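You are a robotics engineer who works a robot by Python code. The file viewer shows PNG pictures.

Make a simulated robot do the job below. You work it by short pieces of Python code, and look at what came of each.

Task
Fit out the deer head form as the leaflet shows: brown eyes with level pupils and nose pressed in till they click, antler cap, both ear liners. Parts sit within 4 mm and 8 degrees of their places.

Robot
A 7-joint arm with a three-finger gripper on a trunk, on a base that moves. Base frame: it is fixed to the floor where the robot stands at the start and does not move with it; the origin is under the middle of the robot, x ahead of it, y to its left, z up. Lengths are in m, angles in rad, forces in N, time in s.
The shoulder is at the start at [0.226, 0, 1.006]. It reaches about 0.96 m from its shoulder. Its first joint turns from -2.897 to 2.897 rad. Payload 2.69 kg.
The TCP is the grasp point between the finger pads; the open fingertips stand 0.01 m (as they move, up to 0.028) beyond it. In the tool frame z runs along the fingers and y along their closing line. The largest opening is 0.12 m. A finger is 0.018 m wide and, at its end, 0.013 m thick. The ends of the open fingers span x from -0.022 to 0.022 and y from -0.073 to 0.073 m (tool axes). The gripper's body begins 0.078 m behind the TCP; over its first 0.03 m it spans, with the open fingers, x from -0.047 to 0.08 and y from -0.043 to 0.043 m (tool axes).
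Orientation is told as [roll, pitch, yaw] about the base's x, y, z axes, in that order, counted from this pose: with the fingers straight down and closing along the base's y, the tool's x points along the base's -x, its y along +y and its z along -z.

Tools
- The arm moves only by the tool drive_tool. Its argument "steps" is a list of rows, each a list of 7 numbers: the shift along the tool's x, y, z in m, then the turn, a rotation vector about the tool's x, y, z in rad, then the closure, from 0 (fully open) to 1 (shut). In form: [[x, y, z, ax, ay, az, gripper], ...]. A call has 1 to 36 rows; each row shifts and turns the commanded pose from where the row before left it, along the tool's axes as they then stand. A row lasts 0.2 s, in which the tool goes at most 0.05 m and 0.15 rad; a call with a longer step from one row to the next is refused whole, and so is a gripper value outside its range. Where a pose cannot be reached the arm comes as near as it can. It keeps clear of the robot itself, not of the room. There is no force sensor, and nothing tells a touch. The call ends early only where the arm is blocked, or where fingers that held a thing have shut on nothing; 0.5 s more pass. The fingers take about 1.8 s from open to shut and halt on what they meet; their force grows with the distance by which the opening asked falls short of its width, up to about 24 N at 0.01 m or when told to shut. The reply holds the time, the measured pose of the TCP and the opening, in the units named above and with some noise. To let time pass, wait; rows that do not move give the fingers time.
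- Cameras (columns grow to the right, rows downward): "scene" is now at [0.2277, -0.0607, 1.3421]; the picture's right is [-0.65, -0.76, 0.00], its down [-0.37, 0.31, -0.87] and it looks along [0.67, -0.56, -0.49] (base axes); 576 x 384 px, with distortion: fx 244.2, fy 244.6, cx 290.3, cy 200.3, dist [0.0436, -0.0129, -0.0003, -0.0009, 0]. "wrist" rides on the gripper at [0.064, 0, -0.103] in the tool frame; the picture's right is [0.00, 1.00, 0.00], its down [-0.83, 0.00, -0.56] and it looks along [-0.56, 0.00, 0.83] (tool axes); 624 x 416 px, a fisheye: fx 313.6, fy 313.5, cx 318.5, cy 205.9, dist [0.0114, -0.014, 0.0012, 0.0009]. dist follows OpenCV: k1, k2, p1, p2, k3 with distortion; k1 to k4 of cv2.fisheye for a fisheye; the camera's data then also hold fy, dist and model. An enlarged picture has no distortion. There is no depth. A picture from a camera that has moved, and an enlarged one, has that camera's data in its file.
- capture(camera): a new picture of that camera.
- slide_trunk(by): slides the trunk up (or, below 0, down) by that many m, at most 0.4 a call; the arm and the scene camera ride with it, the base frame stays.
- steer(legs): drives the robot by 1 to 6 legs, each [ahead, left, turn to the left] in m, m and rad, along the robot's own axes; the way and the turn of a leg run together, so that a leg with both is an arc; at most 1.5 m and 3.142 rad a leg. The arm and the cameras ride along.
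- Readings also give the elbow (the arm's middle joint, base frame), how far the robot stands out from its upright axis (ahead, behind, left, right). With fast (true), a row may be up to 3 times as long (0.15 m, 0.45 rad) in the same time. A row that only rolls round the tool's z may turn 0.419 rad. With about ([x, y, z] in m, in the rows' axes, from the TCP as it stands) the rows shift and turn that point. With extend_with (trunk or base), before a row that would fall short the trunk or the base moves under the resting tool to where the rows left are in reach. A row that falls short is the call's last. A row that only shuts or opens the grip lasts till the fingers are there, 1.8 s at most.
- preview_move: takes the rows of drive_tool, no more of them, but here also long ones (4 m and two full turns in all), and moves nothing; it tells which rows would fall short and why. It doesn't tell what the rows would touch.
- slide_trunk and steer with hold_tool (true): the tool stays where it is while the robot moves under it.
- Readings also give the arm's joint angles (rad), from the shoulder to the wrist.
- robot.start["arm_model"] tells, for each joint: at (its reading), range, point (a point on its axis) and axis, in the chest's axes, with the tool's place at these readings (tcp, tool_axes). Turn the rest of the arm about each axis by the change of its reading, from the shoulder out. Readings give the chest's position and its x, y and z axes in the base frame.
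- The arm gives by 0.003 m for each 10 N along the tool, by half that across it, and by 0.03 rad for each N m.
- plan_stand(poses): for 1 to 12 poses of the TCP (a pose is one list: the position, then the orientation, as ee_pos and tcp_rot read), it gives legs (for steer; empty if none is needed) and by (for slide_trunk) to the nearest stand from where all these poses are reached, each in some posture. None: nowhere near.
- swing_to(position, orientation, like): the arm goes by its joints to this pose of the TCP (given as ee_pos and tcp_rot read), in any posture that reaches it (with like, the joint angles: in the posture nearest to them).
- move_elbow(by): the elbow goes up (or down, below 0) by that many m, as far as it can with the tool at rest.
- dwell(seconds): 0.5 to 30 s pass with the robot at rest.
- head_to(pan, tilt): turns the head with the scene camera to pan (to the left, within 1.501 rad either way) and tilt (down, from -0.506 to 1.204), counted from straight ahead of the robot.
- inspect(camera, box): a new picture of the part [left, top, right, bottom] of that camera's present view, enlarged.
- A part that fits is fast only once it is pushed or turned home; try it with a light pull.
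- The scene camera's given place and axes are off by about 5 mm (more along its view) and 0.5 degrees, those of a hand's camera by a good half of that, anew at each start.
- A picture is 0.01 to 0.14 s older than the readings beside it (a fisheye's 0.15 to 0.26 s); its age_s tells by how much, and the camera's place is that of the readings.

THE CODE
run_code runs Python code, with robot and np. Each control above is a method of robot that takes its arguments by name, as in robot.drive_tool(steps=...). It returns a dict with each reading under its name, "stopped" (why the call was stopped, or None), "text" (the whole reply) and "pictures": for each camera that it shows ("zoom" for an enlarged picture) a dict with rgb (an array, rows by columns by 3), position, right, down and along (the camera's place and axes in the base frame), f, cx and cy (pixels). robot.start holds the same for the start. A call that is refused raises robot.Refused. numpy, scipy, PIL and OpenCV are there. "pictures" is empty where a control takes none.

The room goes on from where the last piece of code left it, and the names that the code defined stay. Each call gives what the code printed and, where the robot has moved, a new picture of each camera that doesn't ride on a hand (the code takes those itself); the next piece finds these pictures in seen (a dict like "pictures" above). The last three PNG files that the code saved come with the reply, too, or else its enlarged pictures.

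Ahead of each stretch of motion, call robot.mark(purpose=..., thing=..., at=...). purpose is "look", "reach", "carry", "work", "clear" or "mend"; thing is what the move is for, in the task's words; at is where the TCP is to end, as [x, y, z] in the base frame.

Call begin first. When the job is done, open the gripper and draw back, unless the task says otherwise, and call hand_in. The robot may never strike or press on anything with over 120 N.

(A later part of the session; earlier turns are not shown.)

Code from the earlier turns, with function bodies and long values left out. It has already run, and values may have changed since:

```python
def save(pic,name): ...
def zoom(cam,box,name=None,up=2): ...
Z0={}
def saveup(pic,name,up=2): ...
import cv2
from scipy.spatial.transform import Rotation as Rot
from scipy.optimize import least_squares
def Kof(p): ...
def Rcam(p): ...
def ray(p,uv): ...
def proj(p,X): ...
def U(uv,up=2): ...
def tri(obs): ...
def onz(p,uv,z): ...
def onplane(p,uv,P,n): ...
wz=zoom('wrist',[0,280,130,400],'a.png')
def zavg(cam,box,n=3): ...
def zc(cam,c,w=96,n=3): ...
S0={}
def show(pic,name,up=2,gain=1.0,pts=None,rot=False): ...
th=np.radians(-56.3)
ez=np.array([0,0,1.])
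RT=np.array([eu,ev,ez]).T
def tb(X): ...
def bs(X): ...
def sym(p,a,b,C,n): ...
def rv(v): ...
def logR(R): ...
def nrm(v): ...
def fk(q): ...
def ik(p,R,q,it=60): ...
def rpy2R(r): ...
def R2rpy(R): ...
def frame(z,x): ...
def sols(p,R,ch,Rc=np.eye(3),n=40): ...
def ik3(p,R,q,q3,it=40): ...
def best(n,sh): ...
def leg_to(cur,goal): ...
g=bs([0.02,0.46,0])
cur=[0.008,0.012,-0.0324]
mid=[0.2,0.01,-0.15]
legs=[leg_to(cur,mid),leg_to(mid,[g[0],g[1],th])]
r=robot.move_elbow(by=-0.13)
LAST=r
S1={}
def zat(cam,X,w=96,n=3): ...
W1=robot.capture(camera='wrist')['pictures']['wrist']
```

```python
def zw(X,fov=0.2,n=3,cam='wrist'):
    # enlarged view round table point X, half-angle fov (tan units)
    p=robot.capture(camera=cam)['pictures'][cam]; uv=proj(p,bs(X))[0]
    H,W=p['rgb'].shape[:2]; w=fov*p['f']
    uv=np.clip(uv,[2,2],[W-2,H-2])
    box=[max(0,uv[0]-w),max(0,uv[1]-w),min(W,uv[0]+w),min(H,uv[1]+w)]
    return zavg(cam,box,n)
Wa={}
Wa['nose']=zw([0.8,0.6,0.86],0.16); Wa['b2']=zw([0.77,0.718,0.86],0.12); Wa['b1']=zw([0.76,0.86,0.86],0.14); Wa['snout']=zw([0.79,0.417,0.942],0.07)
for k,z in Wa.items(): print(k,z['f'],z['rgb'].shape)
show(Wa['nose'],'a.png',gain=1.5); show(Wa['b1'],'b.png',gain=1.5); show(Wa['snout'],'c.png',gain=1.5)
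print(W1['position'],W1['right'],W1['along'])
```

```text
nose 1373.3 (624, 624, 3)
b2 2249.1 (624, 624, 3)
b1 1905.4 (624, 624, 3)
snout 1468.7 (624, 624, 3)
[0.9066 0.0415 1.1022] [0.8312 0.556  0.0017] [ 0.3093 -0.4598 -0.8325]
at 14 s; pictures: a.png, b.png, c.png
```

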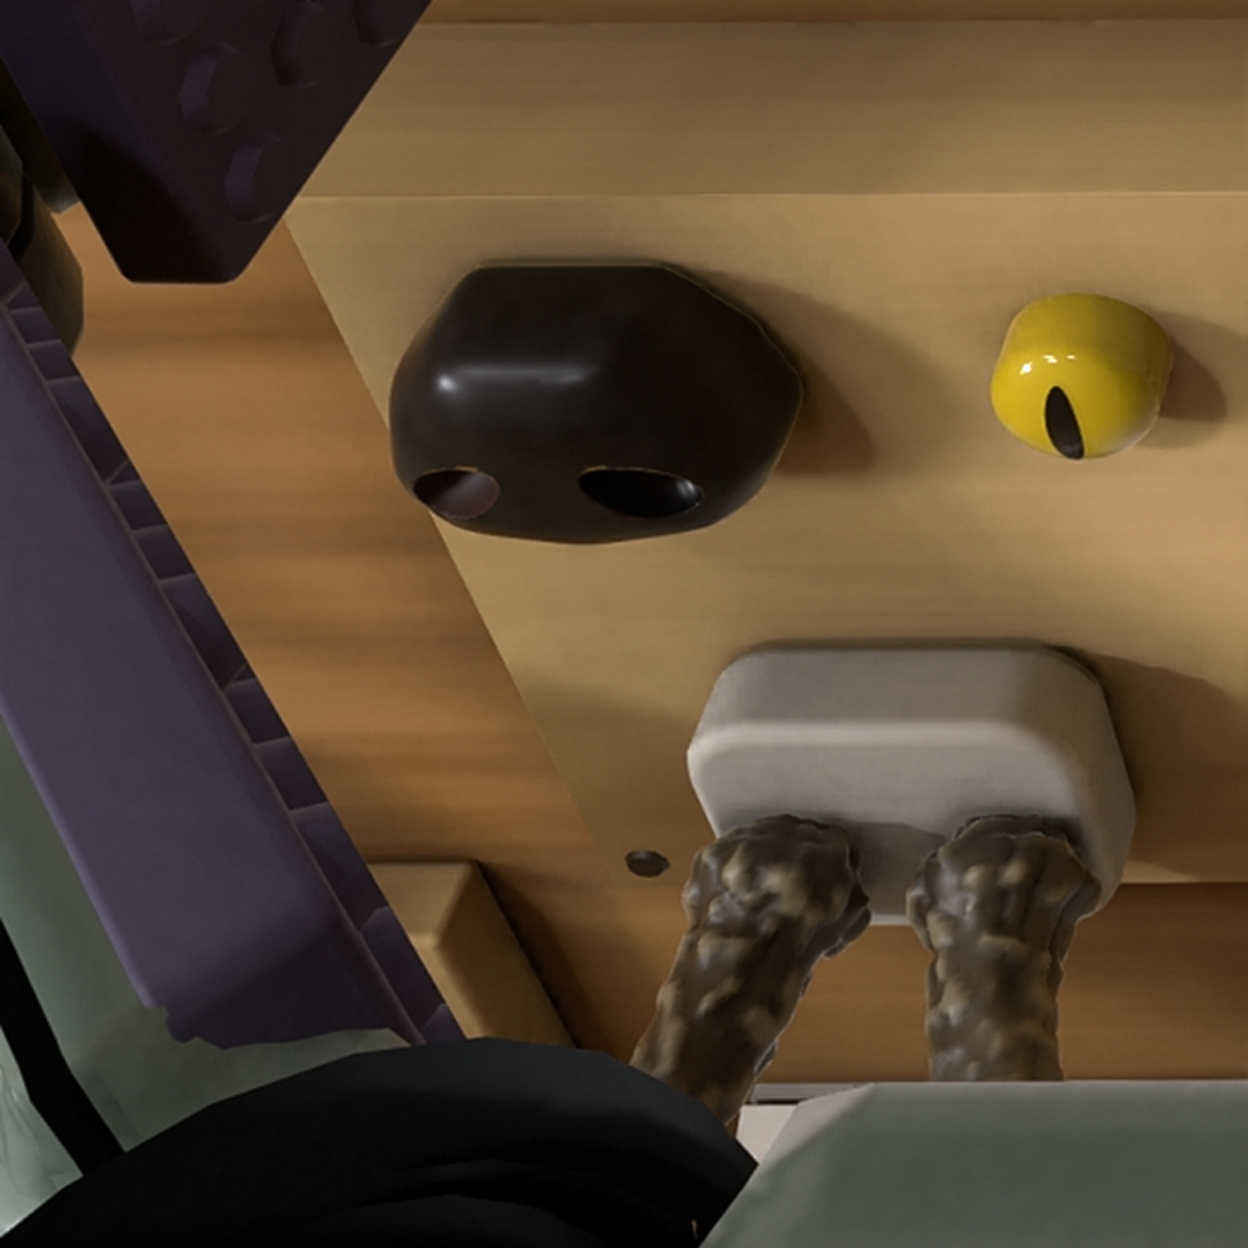

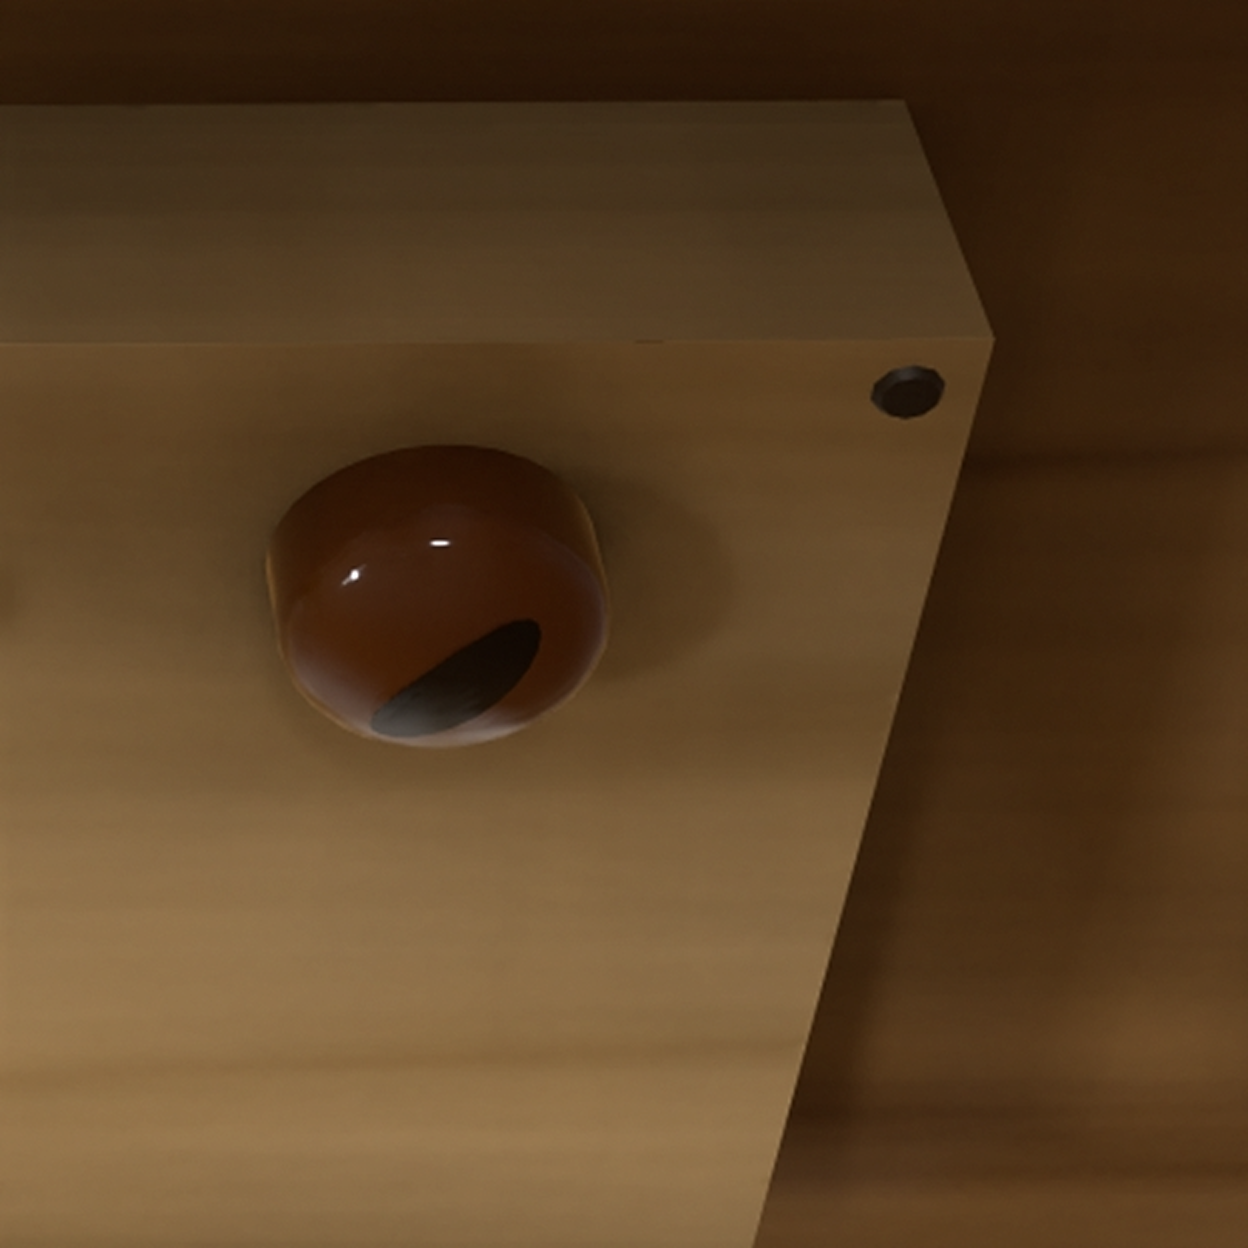

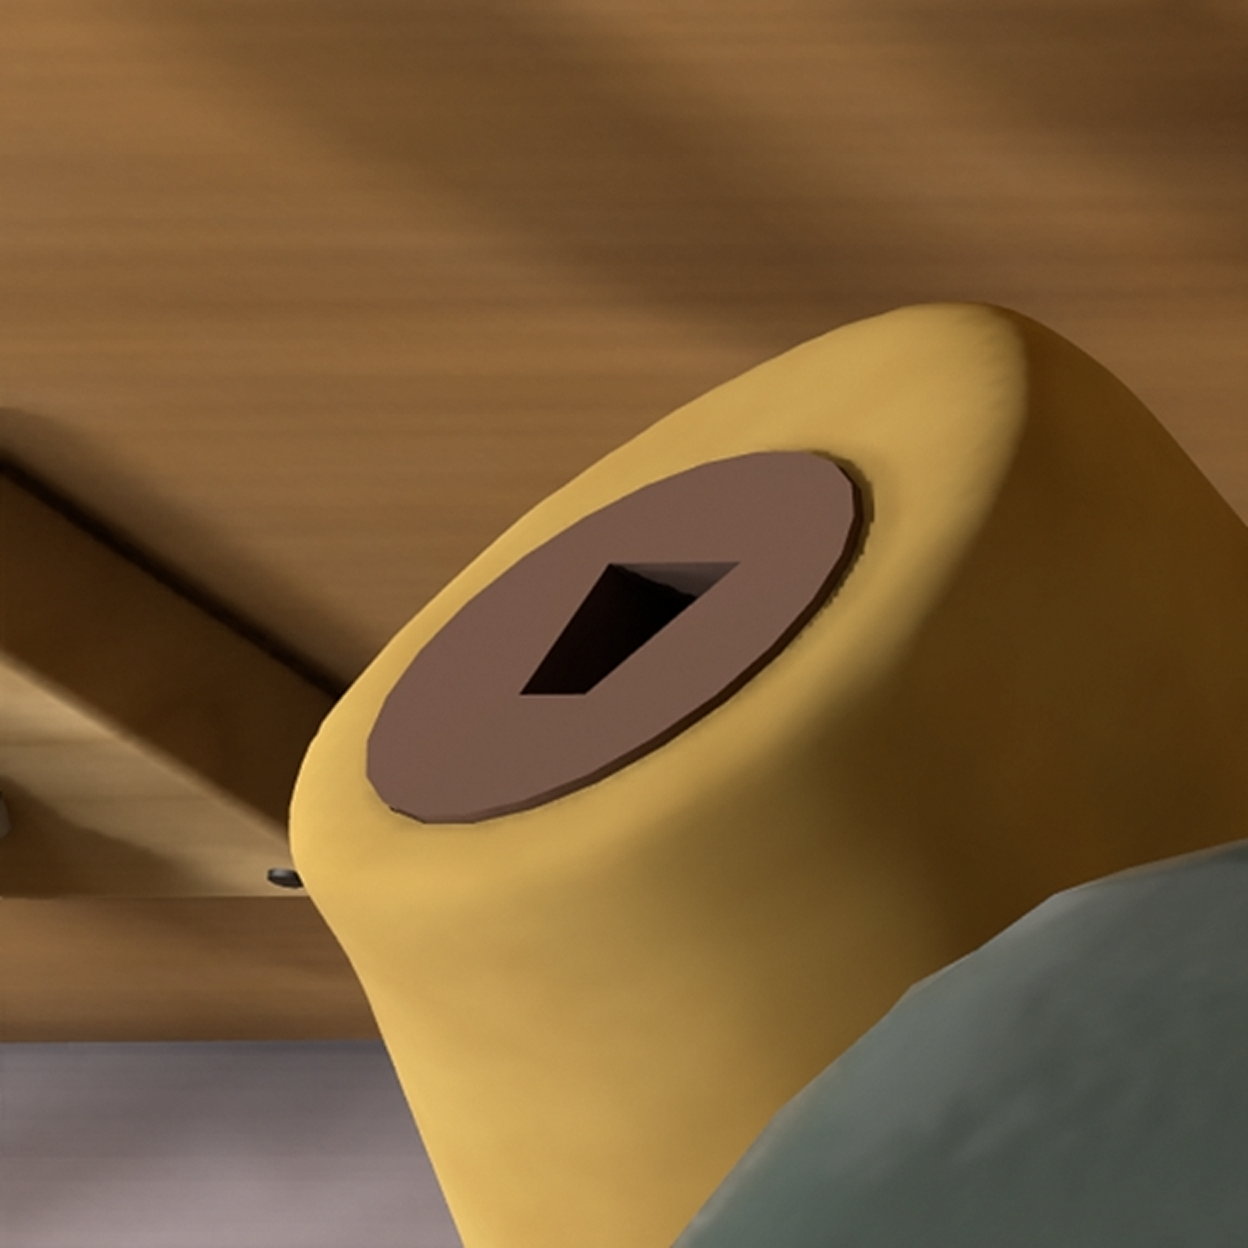

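```python
show(S1['cap'],'a.png',gain=1.3); show(S1['eyes'],'b.png',gain=1.3); show(S1['ears'],'c.png',gain=1.3)
```

```text
at 14 s; pictures: a.png, b.png, c.png
```

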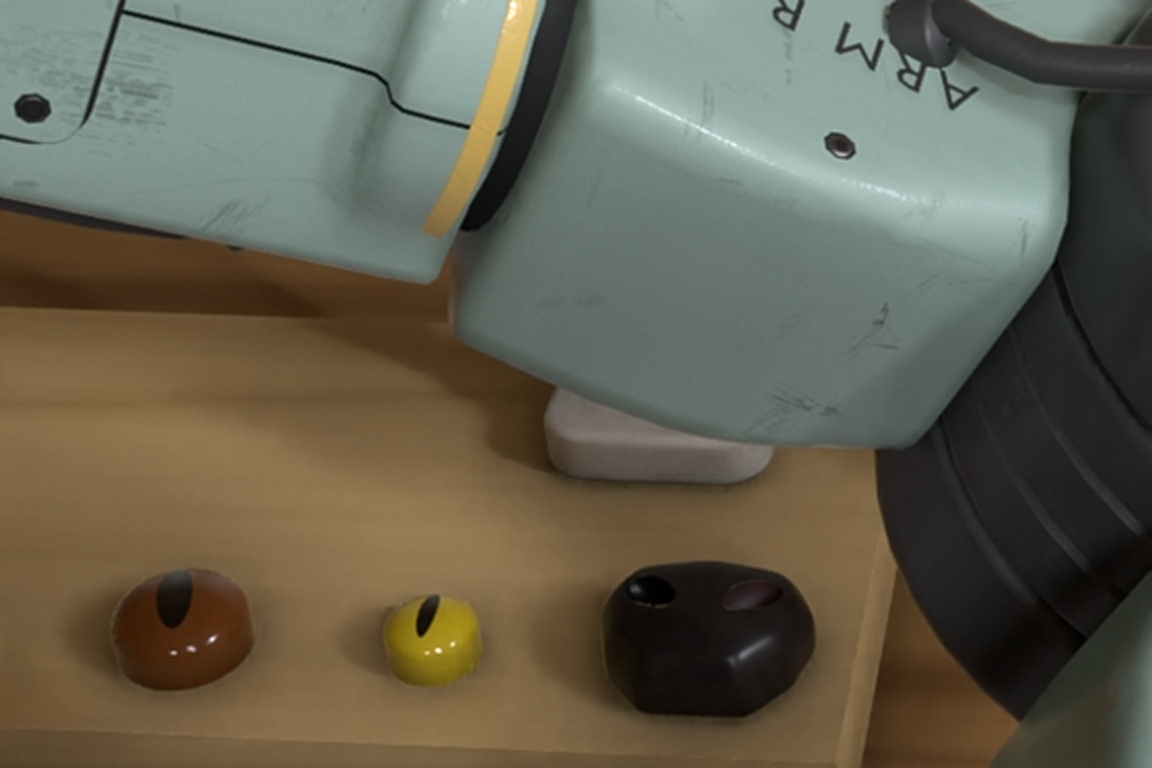

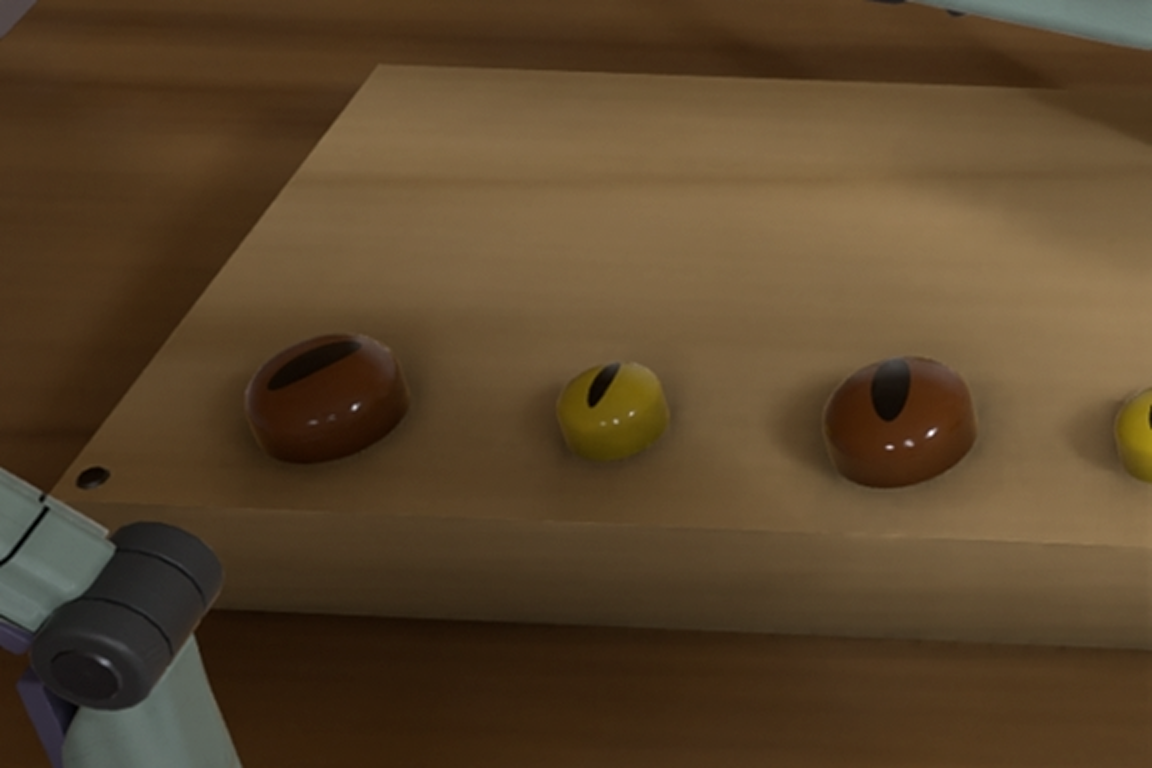

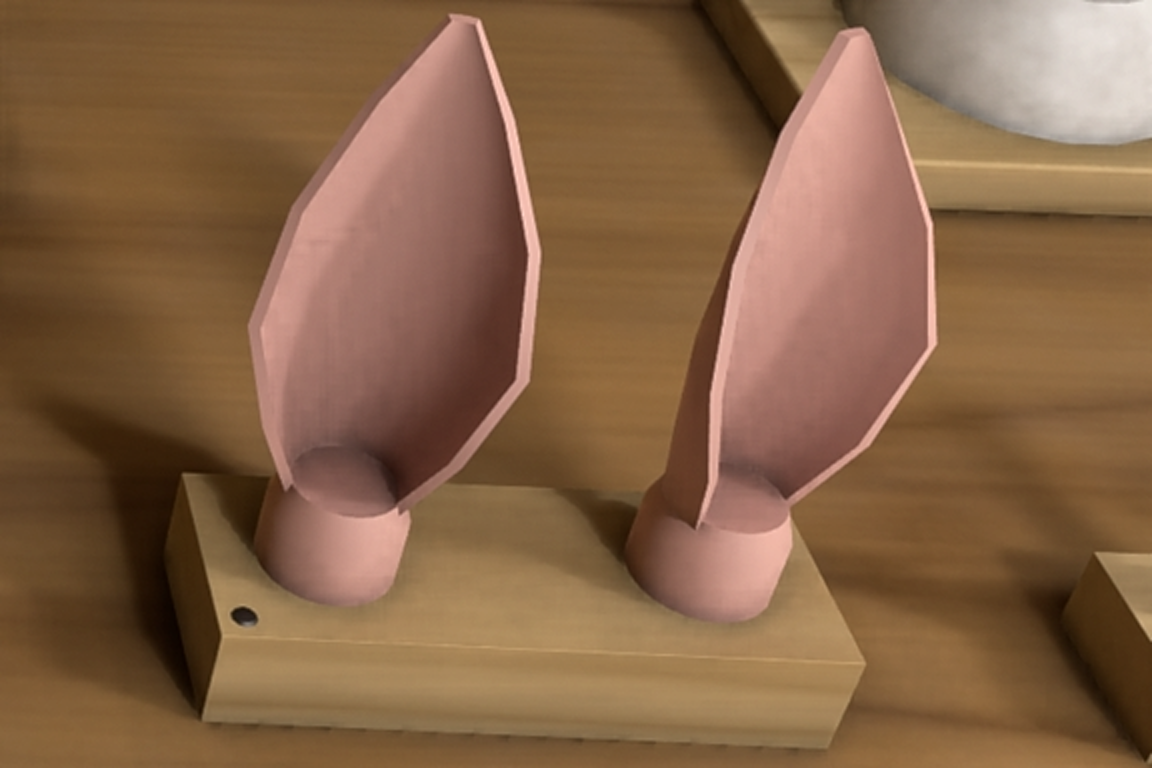

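```python
OBS=[]  # (view id, cam, pic, name, uv)
def add(view,cam,pic,d,up=2):
    pic['view']=view; pic['cam']=cam
    for n,uv in d.items(): OBS.append((view,cam,pic,n,U(uv,up)))
for p in list(S0.values())+list(Z0.values()): p['view']='S0'; p['cam']='scene'
for p in S1.values(): p['view']='S1'; p['cam']='scene'
for p in list(Wa.values())+[W1]: p['view']='W1'; p['cam']='wrist'
add('S0','scene',S0['top'],dict(eL=(701,525),eR=(163,458),tFL=(455,240),tFR=(520,247),tBR=(521,223),tBL=(489,220)))
add('S0','scene',S0['nose'],dict(nTL=(228,429),nTR=(259,433),nBR=(279,492),nBL=(215,482),hBR=(993,211),hFR=(828,559)))
add('S0','scene',S0['cap'],dict(trayS2=(841,475),trayC2=(875,467)))
add('S0','scene',S0['eyes'],dict(trayS1=(106,390),trayC1=(61,402),trayC1b=(99,512),trayC3=(528,94),b1a=(262,329),b1b=(357,302),b2a=(752,427),b2b=(793,381)))
add('S0','scene',Z0['ears'],dict(earS1=(313,562),earC1=(286,572),earC1b=(285,648),earC2=(828,679),earC2b=(812,759),earC3=(333,455),A_l=(306,305),A_r=(503,373),A_rb=(446,490),B_l=(651,403),B_r=(878,397),B_lb=(692,537),B_rb=(786,536),A_t=(458,59),B_t=(772,104)))
add('W0','wrist',wz,dict(trayS2=(411,210),hFL=(291,173),hBL=(219,241)))
add('S1','scene',S1['top'],dict(eL=(921,607),eR=(252,587),tFL=(551,292),tFR=(634,294),tBR=(611,262),tBL=(570,261),hBL=(165,769)))
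add('S1','scene',S1['nose'],dict(hFR=(890,436)))
add('S1','scene',S1['eyes'],dict(trayS1=(93,477),trayC3=(378,65),b1a=(268,387),b1b=(361,343),b2a=(888,421),b2b=(896,359)))
add('S1','scene',S1['ears'],dict(earS1=(244,616),earC1=(222,637),earC1b=(202,719),earC2=(865,662),earC2b=(828,747),earC3=(184,474),A_l=(250,327),A_r=(528,382),A_rb=(400,513),B_l=(711,394),B_r=(936,346),B_lb=(699,527),B_rb=(790,505),A_t=(464,17),B_t=(852,31)))
add('W1','wrist',Wa['nose'],dict(trayS2=(647,863)))
add('W1','wrist',Wa['b1'],dict(trayS1=(908,392),trayC1=(994,338),trayC1b=(904,100),b1a=(537,624),b1b=(374,730)))
add('W1','wrist',Wa['snout'],dict(nTL=(584,694),nTR=(519,694),nBR=(610,563),nBL=(739,562)))
from scipy.sparse import lil_matrix
CAL={'scene':np.zeros(6),'wrist':np.zeros(6)}; VD={}; PTS={}
SIGV={'scene':(0.0005,0.0015),'wrist':(0.0006,0.002)}
def corr(p,m=None,v=None):
    m=CAL[p['cam']] if m is None else m
    v=VD.get(p.get('view'),np.zeros(6)) if v is None else v
    R=Rcam(p); d=m+v; q=dict(p); q['position']=np.array(p['position'])+R@d[:3]; R2=R@rv(d[3:])
    q['right'],q['down'],q['along']=R2.T; return q
EXTRA=[]
def BA(verbose=True):
    from collections import defaultdict
    vs=defaultdict(set)
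    for o in OBS: vs[o[3]].add(o[0])
    names=[n for n in vs if len(vs[n])>1]; ob=[o for o in OBS if o[3] in names]
    views=sorted({o[0] for o in ob}); vc={o[0]:o[1] for o in ob}
    X0=[tri([(o[2],o[4]) for o in ob if o[3]==n])[0] for n in names]
    vi=np.array([views.index(o[0]) for o in ob]); ni=np.array([names.index(o[3]) for o in ob]); ci=np.array([o[1]=='wrist' for o in ob],int)
    Rs=np.array([Rcam(o[2]) for o in ob]); Ps=np.array([o[2]['position'] for o in ob]); D=np.array([Rcam(o[2]).T@ray(o[2],o[4])[1] for o in ob])
    sg=np.array([max(0.7/o[2]['f'],0.0003) for o in ob]); nv=len(views)
    sv=np.array([[SIGV[vc[v]][0]]*3+[SIGV[vc[v]][1]]*3 for v in views]); sm=np.array([[.004,.004,.007,.007,.007,.007],[.0025,.0025,.004,.005,.005,.005]])
    def res(x,raw=False):
        m=x[:12].reshape(2,6); v=x[12:12+6*nv].reshape(nv,6); X=x[12+6*nv:].reshape(-1,3)
        d=m[ci]+v[vi]; c=np.einsum('nij,ni->nj',Rs,X[ni]-Ps)-d[:,:3]; c=Rot.from_rotvec(d[:,3:]).apply(c,inverse=True)
        L=np.linalg.norm(c,axis=1)[:,None]; e=(c/L-D)
        if raw: return np.linalg.norm(e*L,axis=1)
        e=e/np.sqrt(sg[:,None]**2+(0.0001/L)**2); k=np.linalg.norm(e,axis=1)[:,None]; e=e/(1+k**2/9)**0.25
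        P={n:tb(X[i]) for i,n in enumerate(names)}
        return np.concatenate([e.ravel(),(m/sm).ravel(),(v/sv).ravel()]+[np.atleast_1d(f(P)) for f in EXTRA])
    x0=np.r_[np.zeros(12+6*nv),np.ravel(X0)]
    s=least_squares(res,x0,x_scale=0.001,method='lm'); x=s.x
    cov=np.linalg.inv(s.jac.T@s.jac); sd=np.sqrt(np.diag(cov))
    CAL['scene'],CAL['wrist']=x[:6],x[6:12]
    for i,v in enumerate(views): VD[v]=x[12+6*i:18+6*i]
    for i,n in enumerate(names): PTS[n]=tb(x[12+6*nv+3*i:][:3])
    e=res(x,True)
    print('cost',round(2*s.cost,1),'dof',2*len(ob)-3*len(names),'scene',CAL['scene'],'wrist',CAL['wrist'],'sd',sd[6:12])
    print('worst',[(ob[i][0],ob[i][3],round(e[i]*1e3,2)) for i in np.argsort(-e)[:5]])
    if verbose:
        for v in views: print(v,VD[v])
        for i,n in enumerate(names): print(n,PTS[n],sd[12+6*nv+3*i:][:3])
BA()
```

```text
cost 11.1 dof 44 scene [-0.0013 -0.0035 -0.0013 -0.0011  0.0004 -0.0071] wrist [-0.0004 -0.0014  0.0012 -0.0008  0.0023  0.0039] sd [0.0023 0.0021 0.0032 0.004  0.0036 0.0028]
worst [('W0', 'hBL', np.float64(1.31)), ('W0', 'trayS2', np.float64(1.03)), ('S0', 'b1b', np.float64(0.49)), ('S0', 'earC1b', np.float64(0.41)), ('S1', 'earC1b', np.float64(0.31))]
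S0 [-0.     -0.     -0.      0.0001  0.0003 -0.0002]
S1 [ 0.     -0.      0.     -0.0001 -0.0003 -0.0002]
W0 [-0.     -0.     -0.     -0.0001 -0.0002 -0.0001]
W1 [-0.     -0.0001  0.     -0.0001  0.0006  0.0007]
eL [0.9301 0.3601 0.9923] [0.0029 0.0027 0.0038]
eR [0.9294 0.4751 0.9925] [0.0029 0.0026 0.0037]
tFL [0.9708 0.4249 1.0306] [0.0029 0.0027 0.0039]
tFR [0.9699 0.4105 1.031 ] [0.0029 0.0027 0.0039]
tBR [0.982  0.414  1.0316] [0.003  0.0027 0.0039]
tBL [0.9826 0.4212 1.0313] [0.003  0.0027 0.0039]
nTL [0.7855 0.4197 0.9525] [0.0027 0.0024 0.0034]
nTR [0.7855 0.4132 0.9526] [0.0027 0.0024 0.0034]
nBR [0.7855 0.4096 0.9397] [0.0027 0.0024 0.0035]
nBL [0.7855 0.4231 0.9397] [0.0027 0.0024 0.0034]
hFR [0.9522 0.3372 0.8351] [0.0032 0.0031 0.004 ]
trayS2 [0.8905 0.5637 0.8502] [0.0031 0.0025 0.0038]
trayS1 [0.7471 0.892  0.8476] [0.0039 0.0028 0.0042]
trayC1 [0.7407 0.8993 0.8468] [0.004  0.0028 0.0043]
trayC1b [0.7401 0.8991 0.815 ] [0.0039 0.0028 0.0044]
trayC3 [0.9012 0.8998 0.8464] [0.0051 0.003  0.0046]
b1a [0.7621 0.8554 0.8626] [0.0035 0.0028 0.0039]
b1b [0.777  0.8412 0.8631] [0.0034 0.0027 0.0039]
b2a [0.7585 0.7151 0.8637] [0.0031 0.0027 0.0037]
b2b [0.7805 0.721  0.8616] [0.0032 0.0027 0.0038]
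earS1 [0.7365 0.2903 0.8495] [0.0029 0.0029 0.0035]
earC1 [0.7294 0.297  0.8493] [0.0029 0.0029 0.0035]
earC1b [0.7295 0.2969 0.8187] [0.003  0.0029 0.0036]
earC2 [0.7313 0.1363 0.8483] [0.0032 0.0033 0.0037]
earC2b [0.7294 0.1371 0.8187] [0.0032 0.0033 0.0038]
earC3 [0.7878 0.297  0.85  ] [0.003  0.0029 0.0036]
A_l [0.7558 0.2994 0.9293] [0.0029 0.0027 0.0035]
A_r [0.7391 0.2373 0.9296] [0.0029 0.0028 0.0035]
A_rb [0.7497 0.2533 0.8754] [0.003  0.0029 0.0036]
B_l [0.7374 0.1952 0.9296] [0.003  0.0029 0.0036]
B_r [0.7588 0.1345 0.9293] [0.0031 0.0031 0.0037]
B_lb [0.7478 0.1799 0.8768] [0.0031 0.0031 0.0037]
B_rb [0.758  0.1536 0.8757] [0.0031 0.0032 0.0037]
A_t [0.7738 0.2616 1.0094] [0.0029 0.0027 0.0035]
B_t [0.773  0.1742 1.0098] [0.003  0.0029 0.0036]
hBL [1.1442 0.4978 0.8337] [0.0074 0.0094 0.0071]
at 14 s; pictures: none, as the robot has not moved
```

```python
from scipy.ndimage import map_coordinates, gaussian_filter
def pj(p,X): return proj(corr(p),bs(X))
def rayT(p,uv):
    o,d=ray(corr(p),uv); return tb(o),tb(d)
def triT(obs,up=2):
    X,e=tri([(corr(p),U(uv,up)) for p,uv in obs]); return tb(X),e
def planeT(p,uv,P,n,up=2):
    o,d=rayT(p,U(uv,up)); return o+d*np.dot(np.array(P)-o,n)/np.dot(d,n)
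def edges(p,uv,nr,k,sig=0.8):
    key=('lab',sig)
    if key not in p:
        lab=cv2.cvtColor(p['rgb'].astype(np.float32)/255,cv2.COLOR_RGB2Lab); p[key]=gaussian_filter(lab,(sig,sig,0))
    lab=p[key]; s=np.arange(-k,k+0.01,0.25); pts=uv[:,None,:]+s[None,:,None]*nr[:,None,:]
    v=np.stack([map_coordinates(lab[...,c],[pts[...,1],pts[...,0]],order=1,mode='nearest') for c in range(3)],-1)
    g=np.linalg.norm(gaussian_filter(v,(0,2,0),order=(0,1,0)),axis=-1)*4
    i=(g*np.exp(-0.5*(s/(k*0.9))**2)).argmax(1); st=g[np.arange(len(i)),i]
    H,W=lab.shape[:2]; ins=(uv[:,0]>2)&(uv[:,0]<W-3)&(uv[:,1]>2)&(uv[:,1]<H-3)
    return uv+s[i][:,None]*nr, st*ins*(i>0)*(i<len(s)-1)
def edgefit(model,x0,sig0,ks=(8,4,2.5,2.5),thr=0.5):
    # model(x) -> list of (pic, uv(N,2), tangent(N,2))
    x=np.array(x0,float); x0=x.copy(); sig0=np.array(sig0,float)
    for k in ks:
        T=[]
        for p,uv,t in model(x):
            t=t/np.linalg.norm(t,axis=1)[:,None]; nr=np.stack([t[:,1],-t[:,0]],1); e,st=edges(p,uv,nr,k); T.append((e,nr,st>thr))
        def res(x):
            return np.concatenate([(((uv-e)*nr).sum(1))[ok] for (p,uv,t),(e,nr,ok) in zip(model(x),T)]+[(x-x0)/sig0])
        s=least_squares(res,x,loss='cauchy',f_scale=max(0.5,k/4),x_scale=sig0); x=s.x
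    r=res(x)[:-len(x)]; print('edgefit n',len(r),'median px',np.median(np.abs(r)).round(2),'inl',(np.abs(r)<1).mean().round(2))
    return x
def azel(a,e): return np.array([np.cos(e)*np.cos(a),np.cos(e)*np.sin(a),np.sin(e)])
def circ(c,n,r,ang,up=(0,0,1)):
    Fm=frame(n,up if abs(np.dot(nrm(n),up))<0.95 else (1,0,0)); return c+r*(np.outer(np.cos(ang),Fm[:,0])+np.outer(np.sin(ang),Fm[:,1]))
def cview(p,c,n,r,ang,pjf=None):
    pjf=pjf or pj
    a=pjf(p,circ(c,n,r,ang)); b=pjf(p,circ(c,n,r,ang+0.01)); return (p,a,b-a)
ANG=np.linspace(0,2*np.pi,72,endpoint=False)
def mod(x):
    nl=azel(-x[6]+x[9],x[7]); nr_=azel(x[6]+x[9],x[7])
    return [cview(S0['top'],x[:3],nl,x[8],ANG),cview(S1['top'],x[:3],nl,x[8],ANG),cview(S1['top'],x[3:6],nr_,x[8],ANG),cview(S0['top'],x[3:6],nr_,x[8],ANG)]
x=edgefit(mod,np.r_[PTS['eL'],PTS['eR'],np.radians(115),0.17,0.0195,0],[.001]*6+[.2,.2,.003,.02],ks=(6,4,2.5,2))
print(x,np.degrees(x[[6,7,9]])); m=mod(x); EYEFIT=x
show(S0['top'],'a.png',gain=1.3,pts=np.r_[m[0][1],m[3][1]]); show(S1['top'],'b.png',gain=1.3,pts=np.r_[m[1][1],m[2][1]]); show(Wa['b2'],'c.png',gain=1.6)
```

```text
edgefit n 288 median px 0.18 inl 0.9
[ 0.9298  0.3603  0.992   0.93    0.4754  0.9918  2.0185  0.194   0.02   -0.0045] [115.6532  11.1158  -0.2603]
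at 14 s; pictures: a.png, b.png, c.png
```

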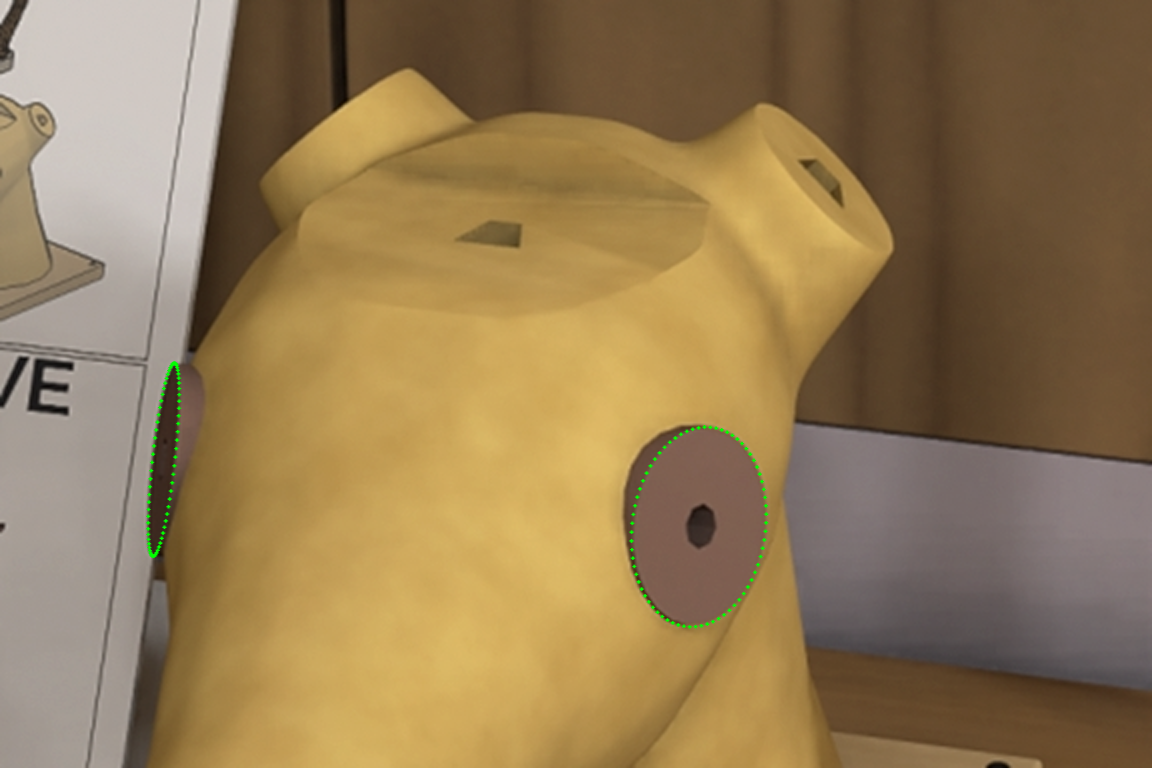

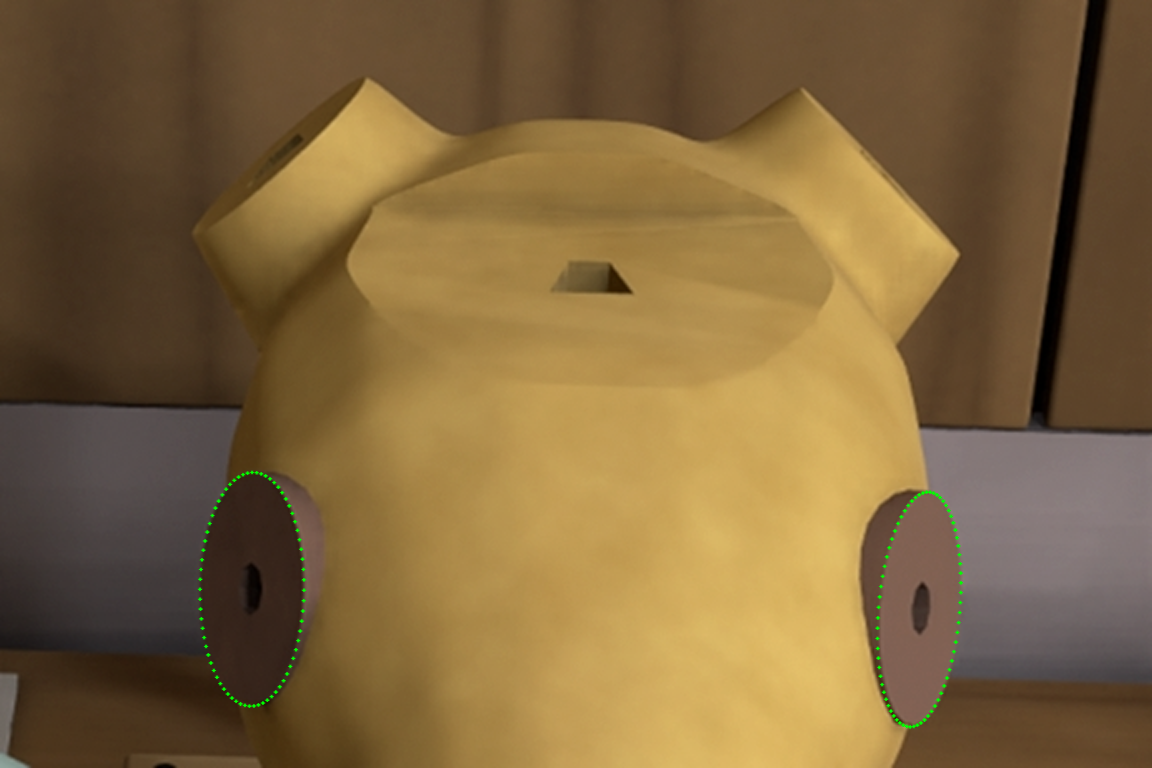

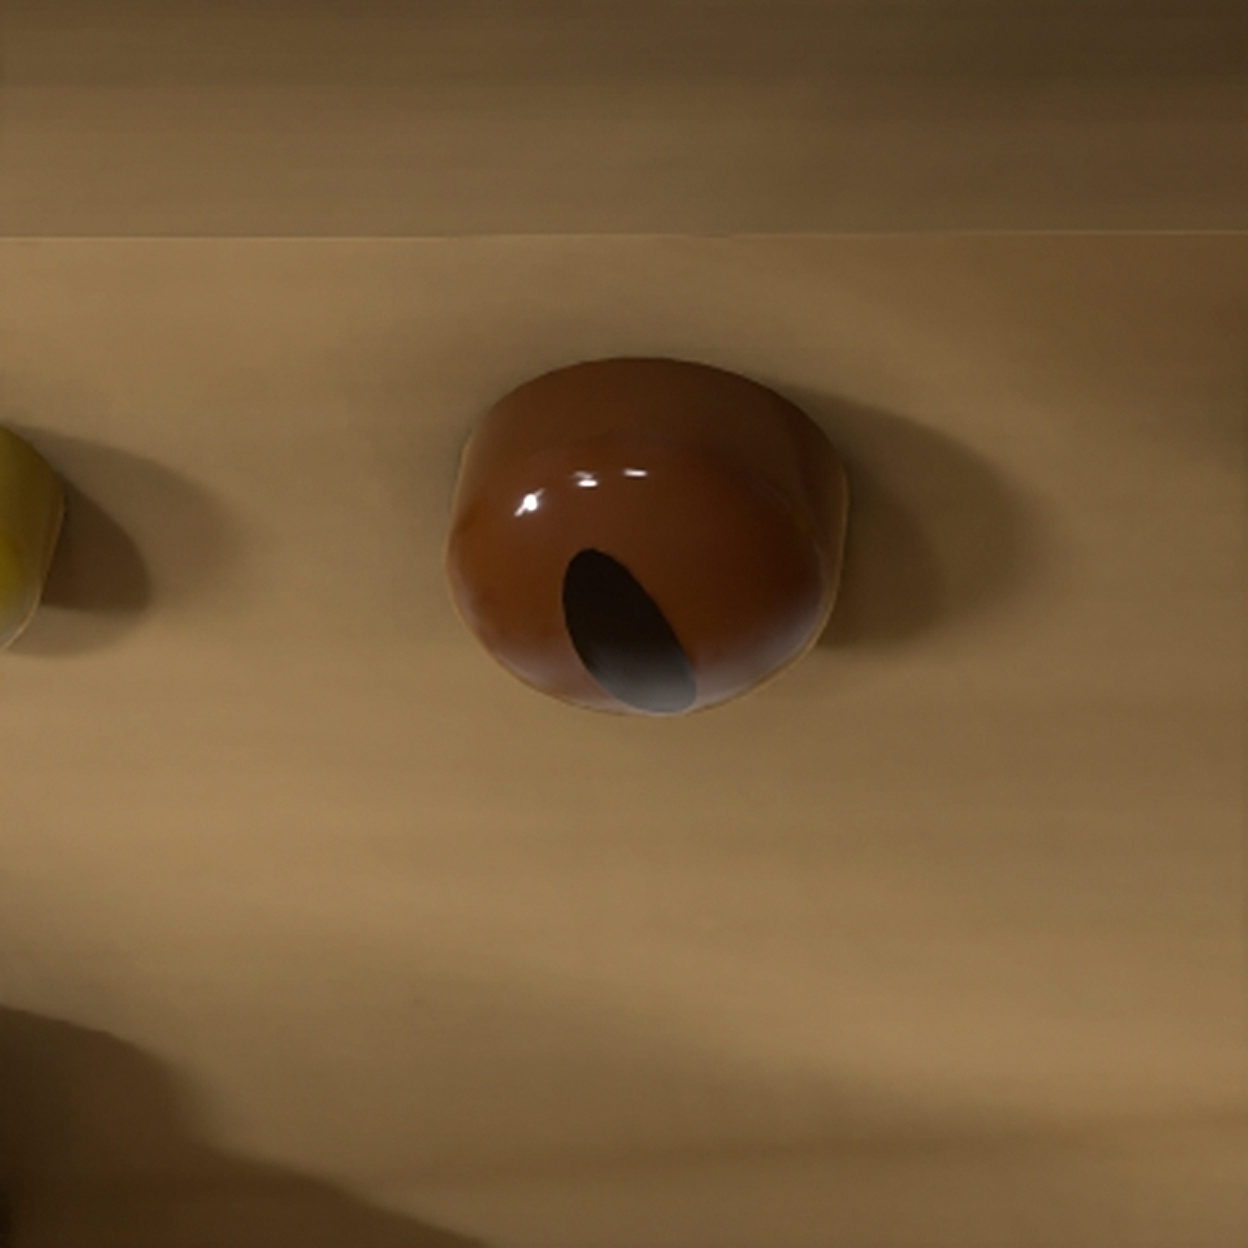

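```python
a=planeT(Wa['b2'],(585,549),[0,0,0.862],ez); b=planeT(Wa['b2'],(672,712),[0,0,0.862],ez); d=b-a; az2=np.arctan2(d[1],d[0]); print(a,b,np.degrees(az2))
def meas(r): return tb(r['ee_pos']), RT.T@rpy2R(r['tcp_rot'])
CMD=list(meas(LAST)); GRIP=0.0; LOG=[]
def mkpath(wps,v=0.04,w=0.14,blend=0.05,ease=True,start=None):
    # wps: list of (p,R,grip or None)
    st=start or (CMD[0],CMD[1],GRIP); W=[st]
    for p,R,g in wps: W.append((np.array(p,float),W[-1][1] if R is None else R,W[-1][2] if g is None else g))
    def lerp(A,B,t): return (A[0]+(B[0]-A[0])*t,A[1]@rv(t*logR(A[1].T@B[1])),A[2]+(B[2]-A[2])*t)
    def dist(A,B): return max(np.linalg.norm(A[0]-B[0])/v,np.linalg.norm(logR(A[1].T@B[1]))/w,abs(A[2]-B[2])/0.11,1e-9)
    D=[W[0]]
    for i in range(1,len(W)):
        if i<len(W)-1 and blend>0:
            t0=min(0.5,blend/max(np.linalg.norm(W[i][0]-W[i-1][0]),1e-6)); t1=min(0.5,blend/max(np.linalg.norm(W[i][0]-W[i+1][0]),1e-6))
            A=lerp(W[i],W[i-1],t0); B=lerp(W[i],W[i+1],t1); S=D[-1]
            D+=[lerp(S,A,t) for t in np.linspace(0,1,20)[1:]]
            D+=[lerp(lerp(A,W[i],t),lerp(W[i],B,t),t) for t in np.linspace(0,1,20)[1:]]
        else:
            S=D[-1]; D+=[lerp(S,W[i],t) for t in np.linspace(0,1,20)[1:]]
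    s=np.r_[0,np.cumsum([dist(D[i],D[i+1]) for i in range(len(D)-1)])]
    n=max(1,int(np.ceil(s[-1])))
    while True:
        wt=np.ones(n)
        if ease and n>=3: wt[0]=0.5; wt[-1]=0.35
        if ease and n>=6: wt[-2]=0.7
        if s[-1]/wt.sum()<=1.0: break
        n+=1
    out=[]
    for x in np.cumsum(wt)/wt.sum()*s[-1]:
        i=min(np.searchsorted(s,x,'right')-1,len(D)-2); out.append(lerp(D[i],D[i+1],min(1,(x-s[i])/(s[i+1]-s[i]))))
    out[-1]=W[-1]
    return out
def torows(path):
    p,R=CMD; rows=[]
    for q,S,g in path: rows.append([float(x) for x in np.r_[R.T@(q-p),logR(R.T@S),np.clip(g,0,1)]]); p,R=q,S
    return rows
def report(r):
    p,R=meas(r); LOG.append((CMD[0].copy(),CMD[1].copy(),r))
    print('t',r['time'],'stopped',r['stopped'],'| tcp',p,'err mm',((p-CMD[0])*1e3).round(1),'mrad',(logR(R@CMD[1].T)*1e3).round(1),'grip',r['grip_width'],'\n  q',r['joint angles'],'elbow',tb(r['elbow']),'chest',tb(r['chest position']))
def run(path,purpose=None,thing=None,**kw):
    global CMD,GRIP,LAST
    if purpose: robot.mark(purpose=purpose,thing=thing,at=[float(x) for x in bs(path[-1][0])])
    r=robot.drive_tool(steps=torows(path),**kw); LAST=r
    CMD=[path[-1][0].copy(),path[-1][1].copy()]; GRIP=path[-1][2]; report(r)
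    if r['stopped'] or 'reach' in r['text'] or 'blocked' in r['text']:
        print('!!',r['text']); CMD=list(meas(r)); raise RuntimeError('move ended early')
    return r
def prev(path): print(robot.preview_move(steps=torows(path))['text'])
def sim(path,q=None,ch=None,pr=True):
    q=np.array(LAST['joint angles'] if q is None else q); Rc=RT.T@np.array(LAST['chest axes']).T; ch=tb(LAST['chest position']) if ch is None else ch; out=[]
    for p,R,g in path:
        q,ok=ik(Rc.T@(p-ch),Rc.T@R,q); P=fk(q)[2]@Rc.T+ch; out.append((q,ok,P))
        if pr: print(p.round(3),ok,q.round(2),'el',P[3].round(2),'wr',P[5].round(2))
    return out
b2=(a+b)/2
Rb2=frame([0,0,-1],[-np.sin(az2),np.cos(az2),0])
path=mkpath([([b2[0]-0.04,b2[1]+0.01,0.97],Rb2@rv([0,0,-0.15]),0.5),([b2[0],b2[1],0.92],Rb2,0.55)],blend=0.06)
sim(path); prev(path)
run(path,'reach','brown eye')
W2=robot.capture(camera='wrist')['pictures']['wrist']; show(W2,'a.png',gain=1.4)
```

```text
[0.7602 0.7139 0.862 ] [0.7806 0.719  0.862 ] 14.124477306794844
[0.542 0.776 0.999] True [ 0.1   1.72 -1.07  1.85 -1.27  1.99 -1.23] el [0.6  0.45 1.08] wr [0.54 0.78 1.23]
[0.564 0.77  0.995] True [ 0.13  1.72 -1.09  1.81 -1.29  1.99 -1.17] el [0.6  0.44 1.07] wr [0.56 0.77 1.23]
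[0.586 0.764 0.992] True [ 0.16  1.72 -1.11  1.78 -1.31  1.98 -1.1 ] el [0.6  0.44 1.07] wr [0.59 0.76 1.23]
[0.608 0.758 0.989] True [ 0.18  1.72 -1.13  1.74 -1.33  1.97 -1.04] el [0.6  0.43 1.07] wr [0.61 0.76 1.22]
[0.63  0.753 0.985] True [ 0.19  1.72 -1.15  1.69 -1.35  1.97 -0.98] el [0.6  0.42 1.07] wr [0.63 0.75 1.22]
[0.652 0.747 0.982] True [ 0.21  1.73 -1.17  1.64 -1.37  1.96 -0.92] el [0.6  0.42 1.07] wr [0.65 0.75 1.22]
[0.674 0.741 0.979] True [ 0.21  1.73 -1.18  1.59 -1.39  1.95 -0.86] el [0.6  0.42 1.08] wr [0.67 0.74 1.21]
[0.697 0.735 0.974] True [ 0.22  1.73 -1.2   1.53 -1.42  1.94 -0.8 ] el [0.6  0.42 1.07] wr [0.7  0.74 1.21]
[0.72  0.729 0.966] True [ 0.22  1.73 -1.23  1.47 -1.44  1.92 -0.74] el [0.6  0.41 1.07] wr [0.72 0.73 1.2 ]
[0.746 0.723 0.95 ] True [ 0.22  1.71 -1.26  1.4  -1.48  1.9  -0.69] el [0.6  0.42 1.07] wr [0.75 0.72 1.19]
[0.762 0.718 0.93 ] True [ 0.22  1.69 -1.29  1.37 -1.51  1.87 -0.67] el [0.6  0.41 1.06] wr [0.76 0.72 1.17]
[0.77  0.716 0.92 ] True [ 0.22  1.68 -1.3   1.36 -1.52  1.86 -0.66] el [0.6  0.41 1.05] wr [0.77 0.72 1.16]
every row is in reach
t 17.1 stopped None | tcp [0.7714 0.7138 0.9196] err mm [ 1.  -2.6 -0.4] mrad [-2.7  2.4 -1.1] grip 0.0549 
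  q [0.251, 1.848, -1.518, 1.354, -1.309, 1.681, -0.695] elbow [0.5912 0.4066 1.1056] chest [0.1434 0.4587 1.0058]
at 17 s; pictures: scene, a.png
```

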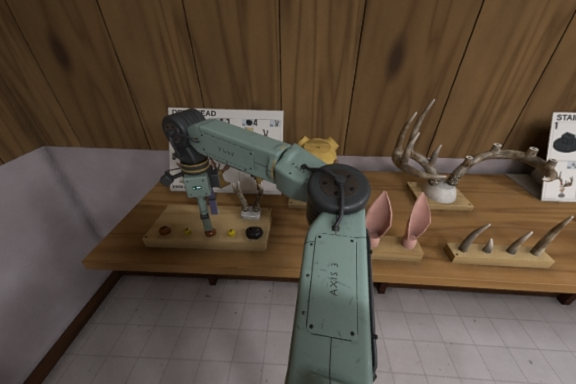

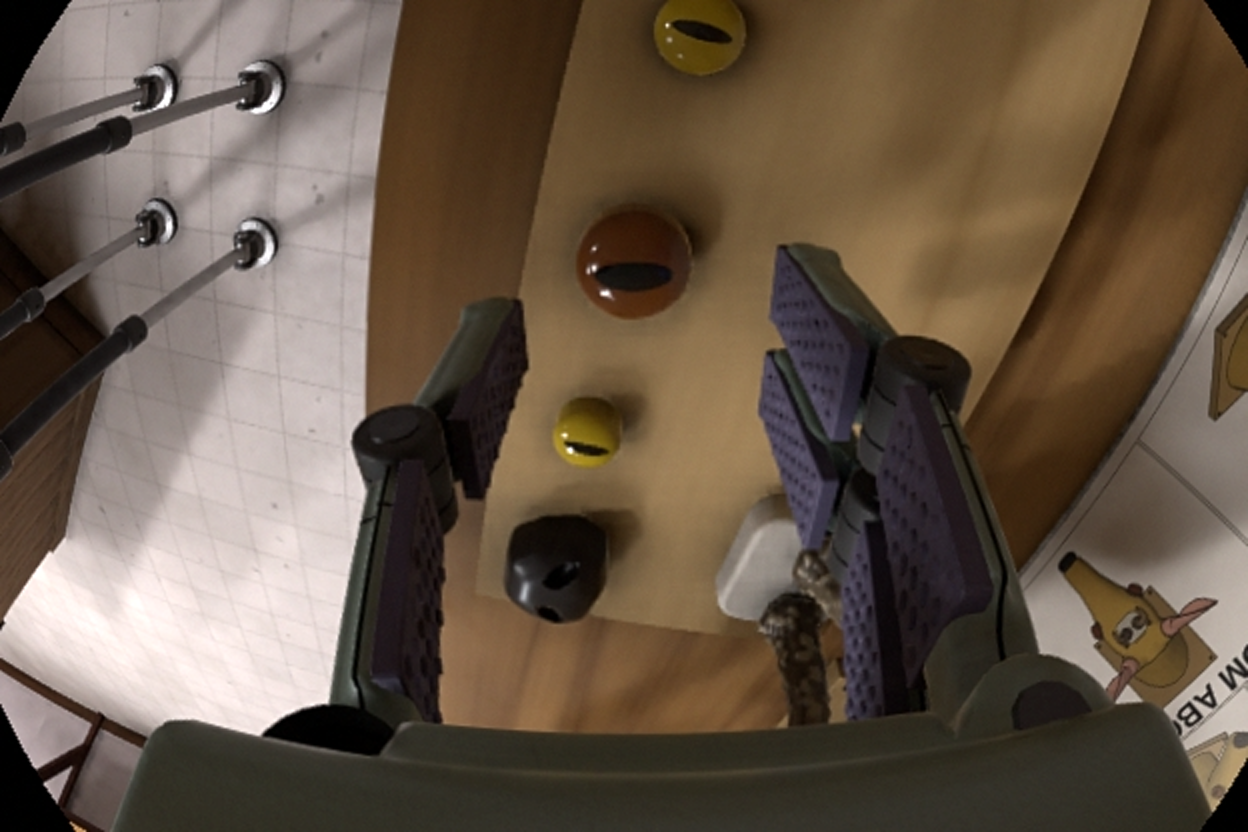

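```python
def tag(p,view,cam): p['view']=view; p['cam']=cam; return p
tag(W2,'W2','wrist')
Wb={'b2':tag(zw([0.77,0.716,0.86],0.32),'W2','wrist'),'b1':tag(zw([0.77,0.80,0.86],0.35),'W2','wrist'),'nose':tag(zw([0.78,0.6,0.86],0.2),'W2','wrist')}
Sb=tag(zat('scene',[0.78,0.70,0.91],110),'S2','scene')
print(Sb['position'],S1['top']['position'],Sb['along'],S1['top']['along'])
show(Wb['b2'],'a.png',gain=1.6); show(Wb['b1'],'b.png',gain=1.6); show(Sb,'c.png',gain=1.4)
```

```text
[0.5321 0.0372 1.3323] [0.5319 0.0373 1.3308] [ 0.4855 -0.6534 -0.5808] [ 0.4856 -0.6535 -0.5807]
at 17 s; pictures: a.png, b.png, c.png
```

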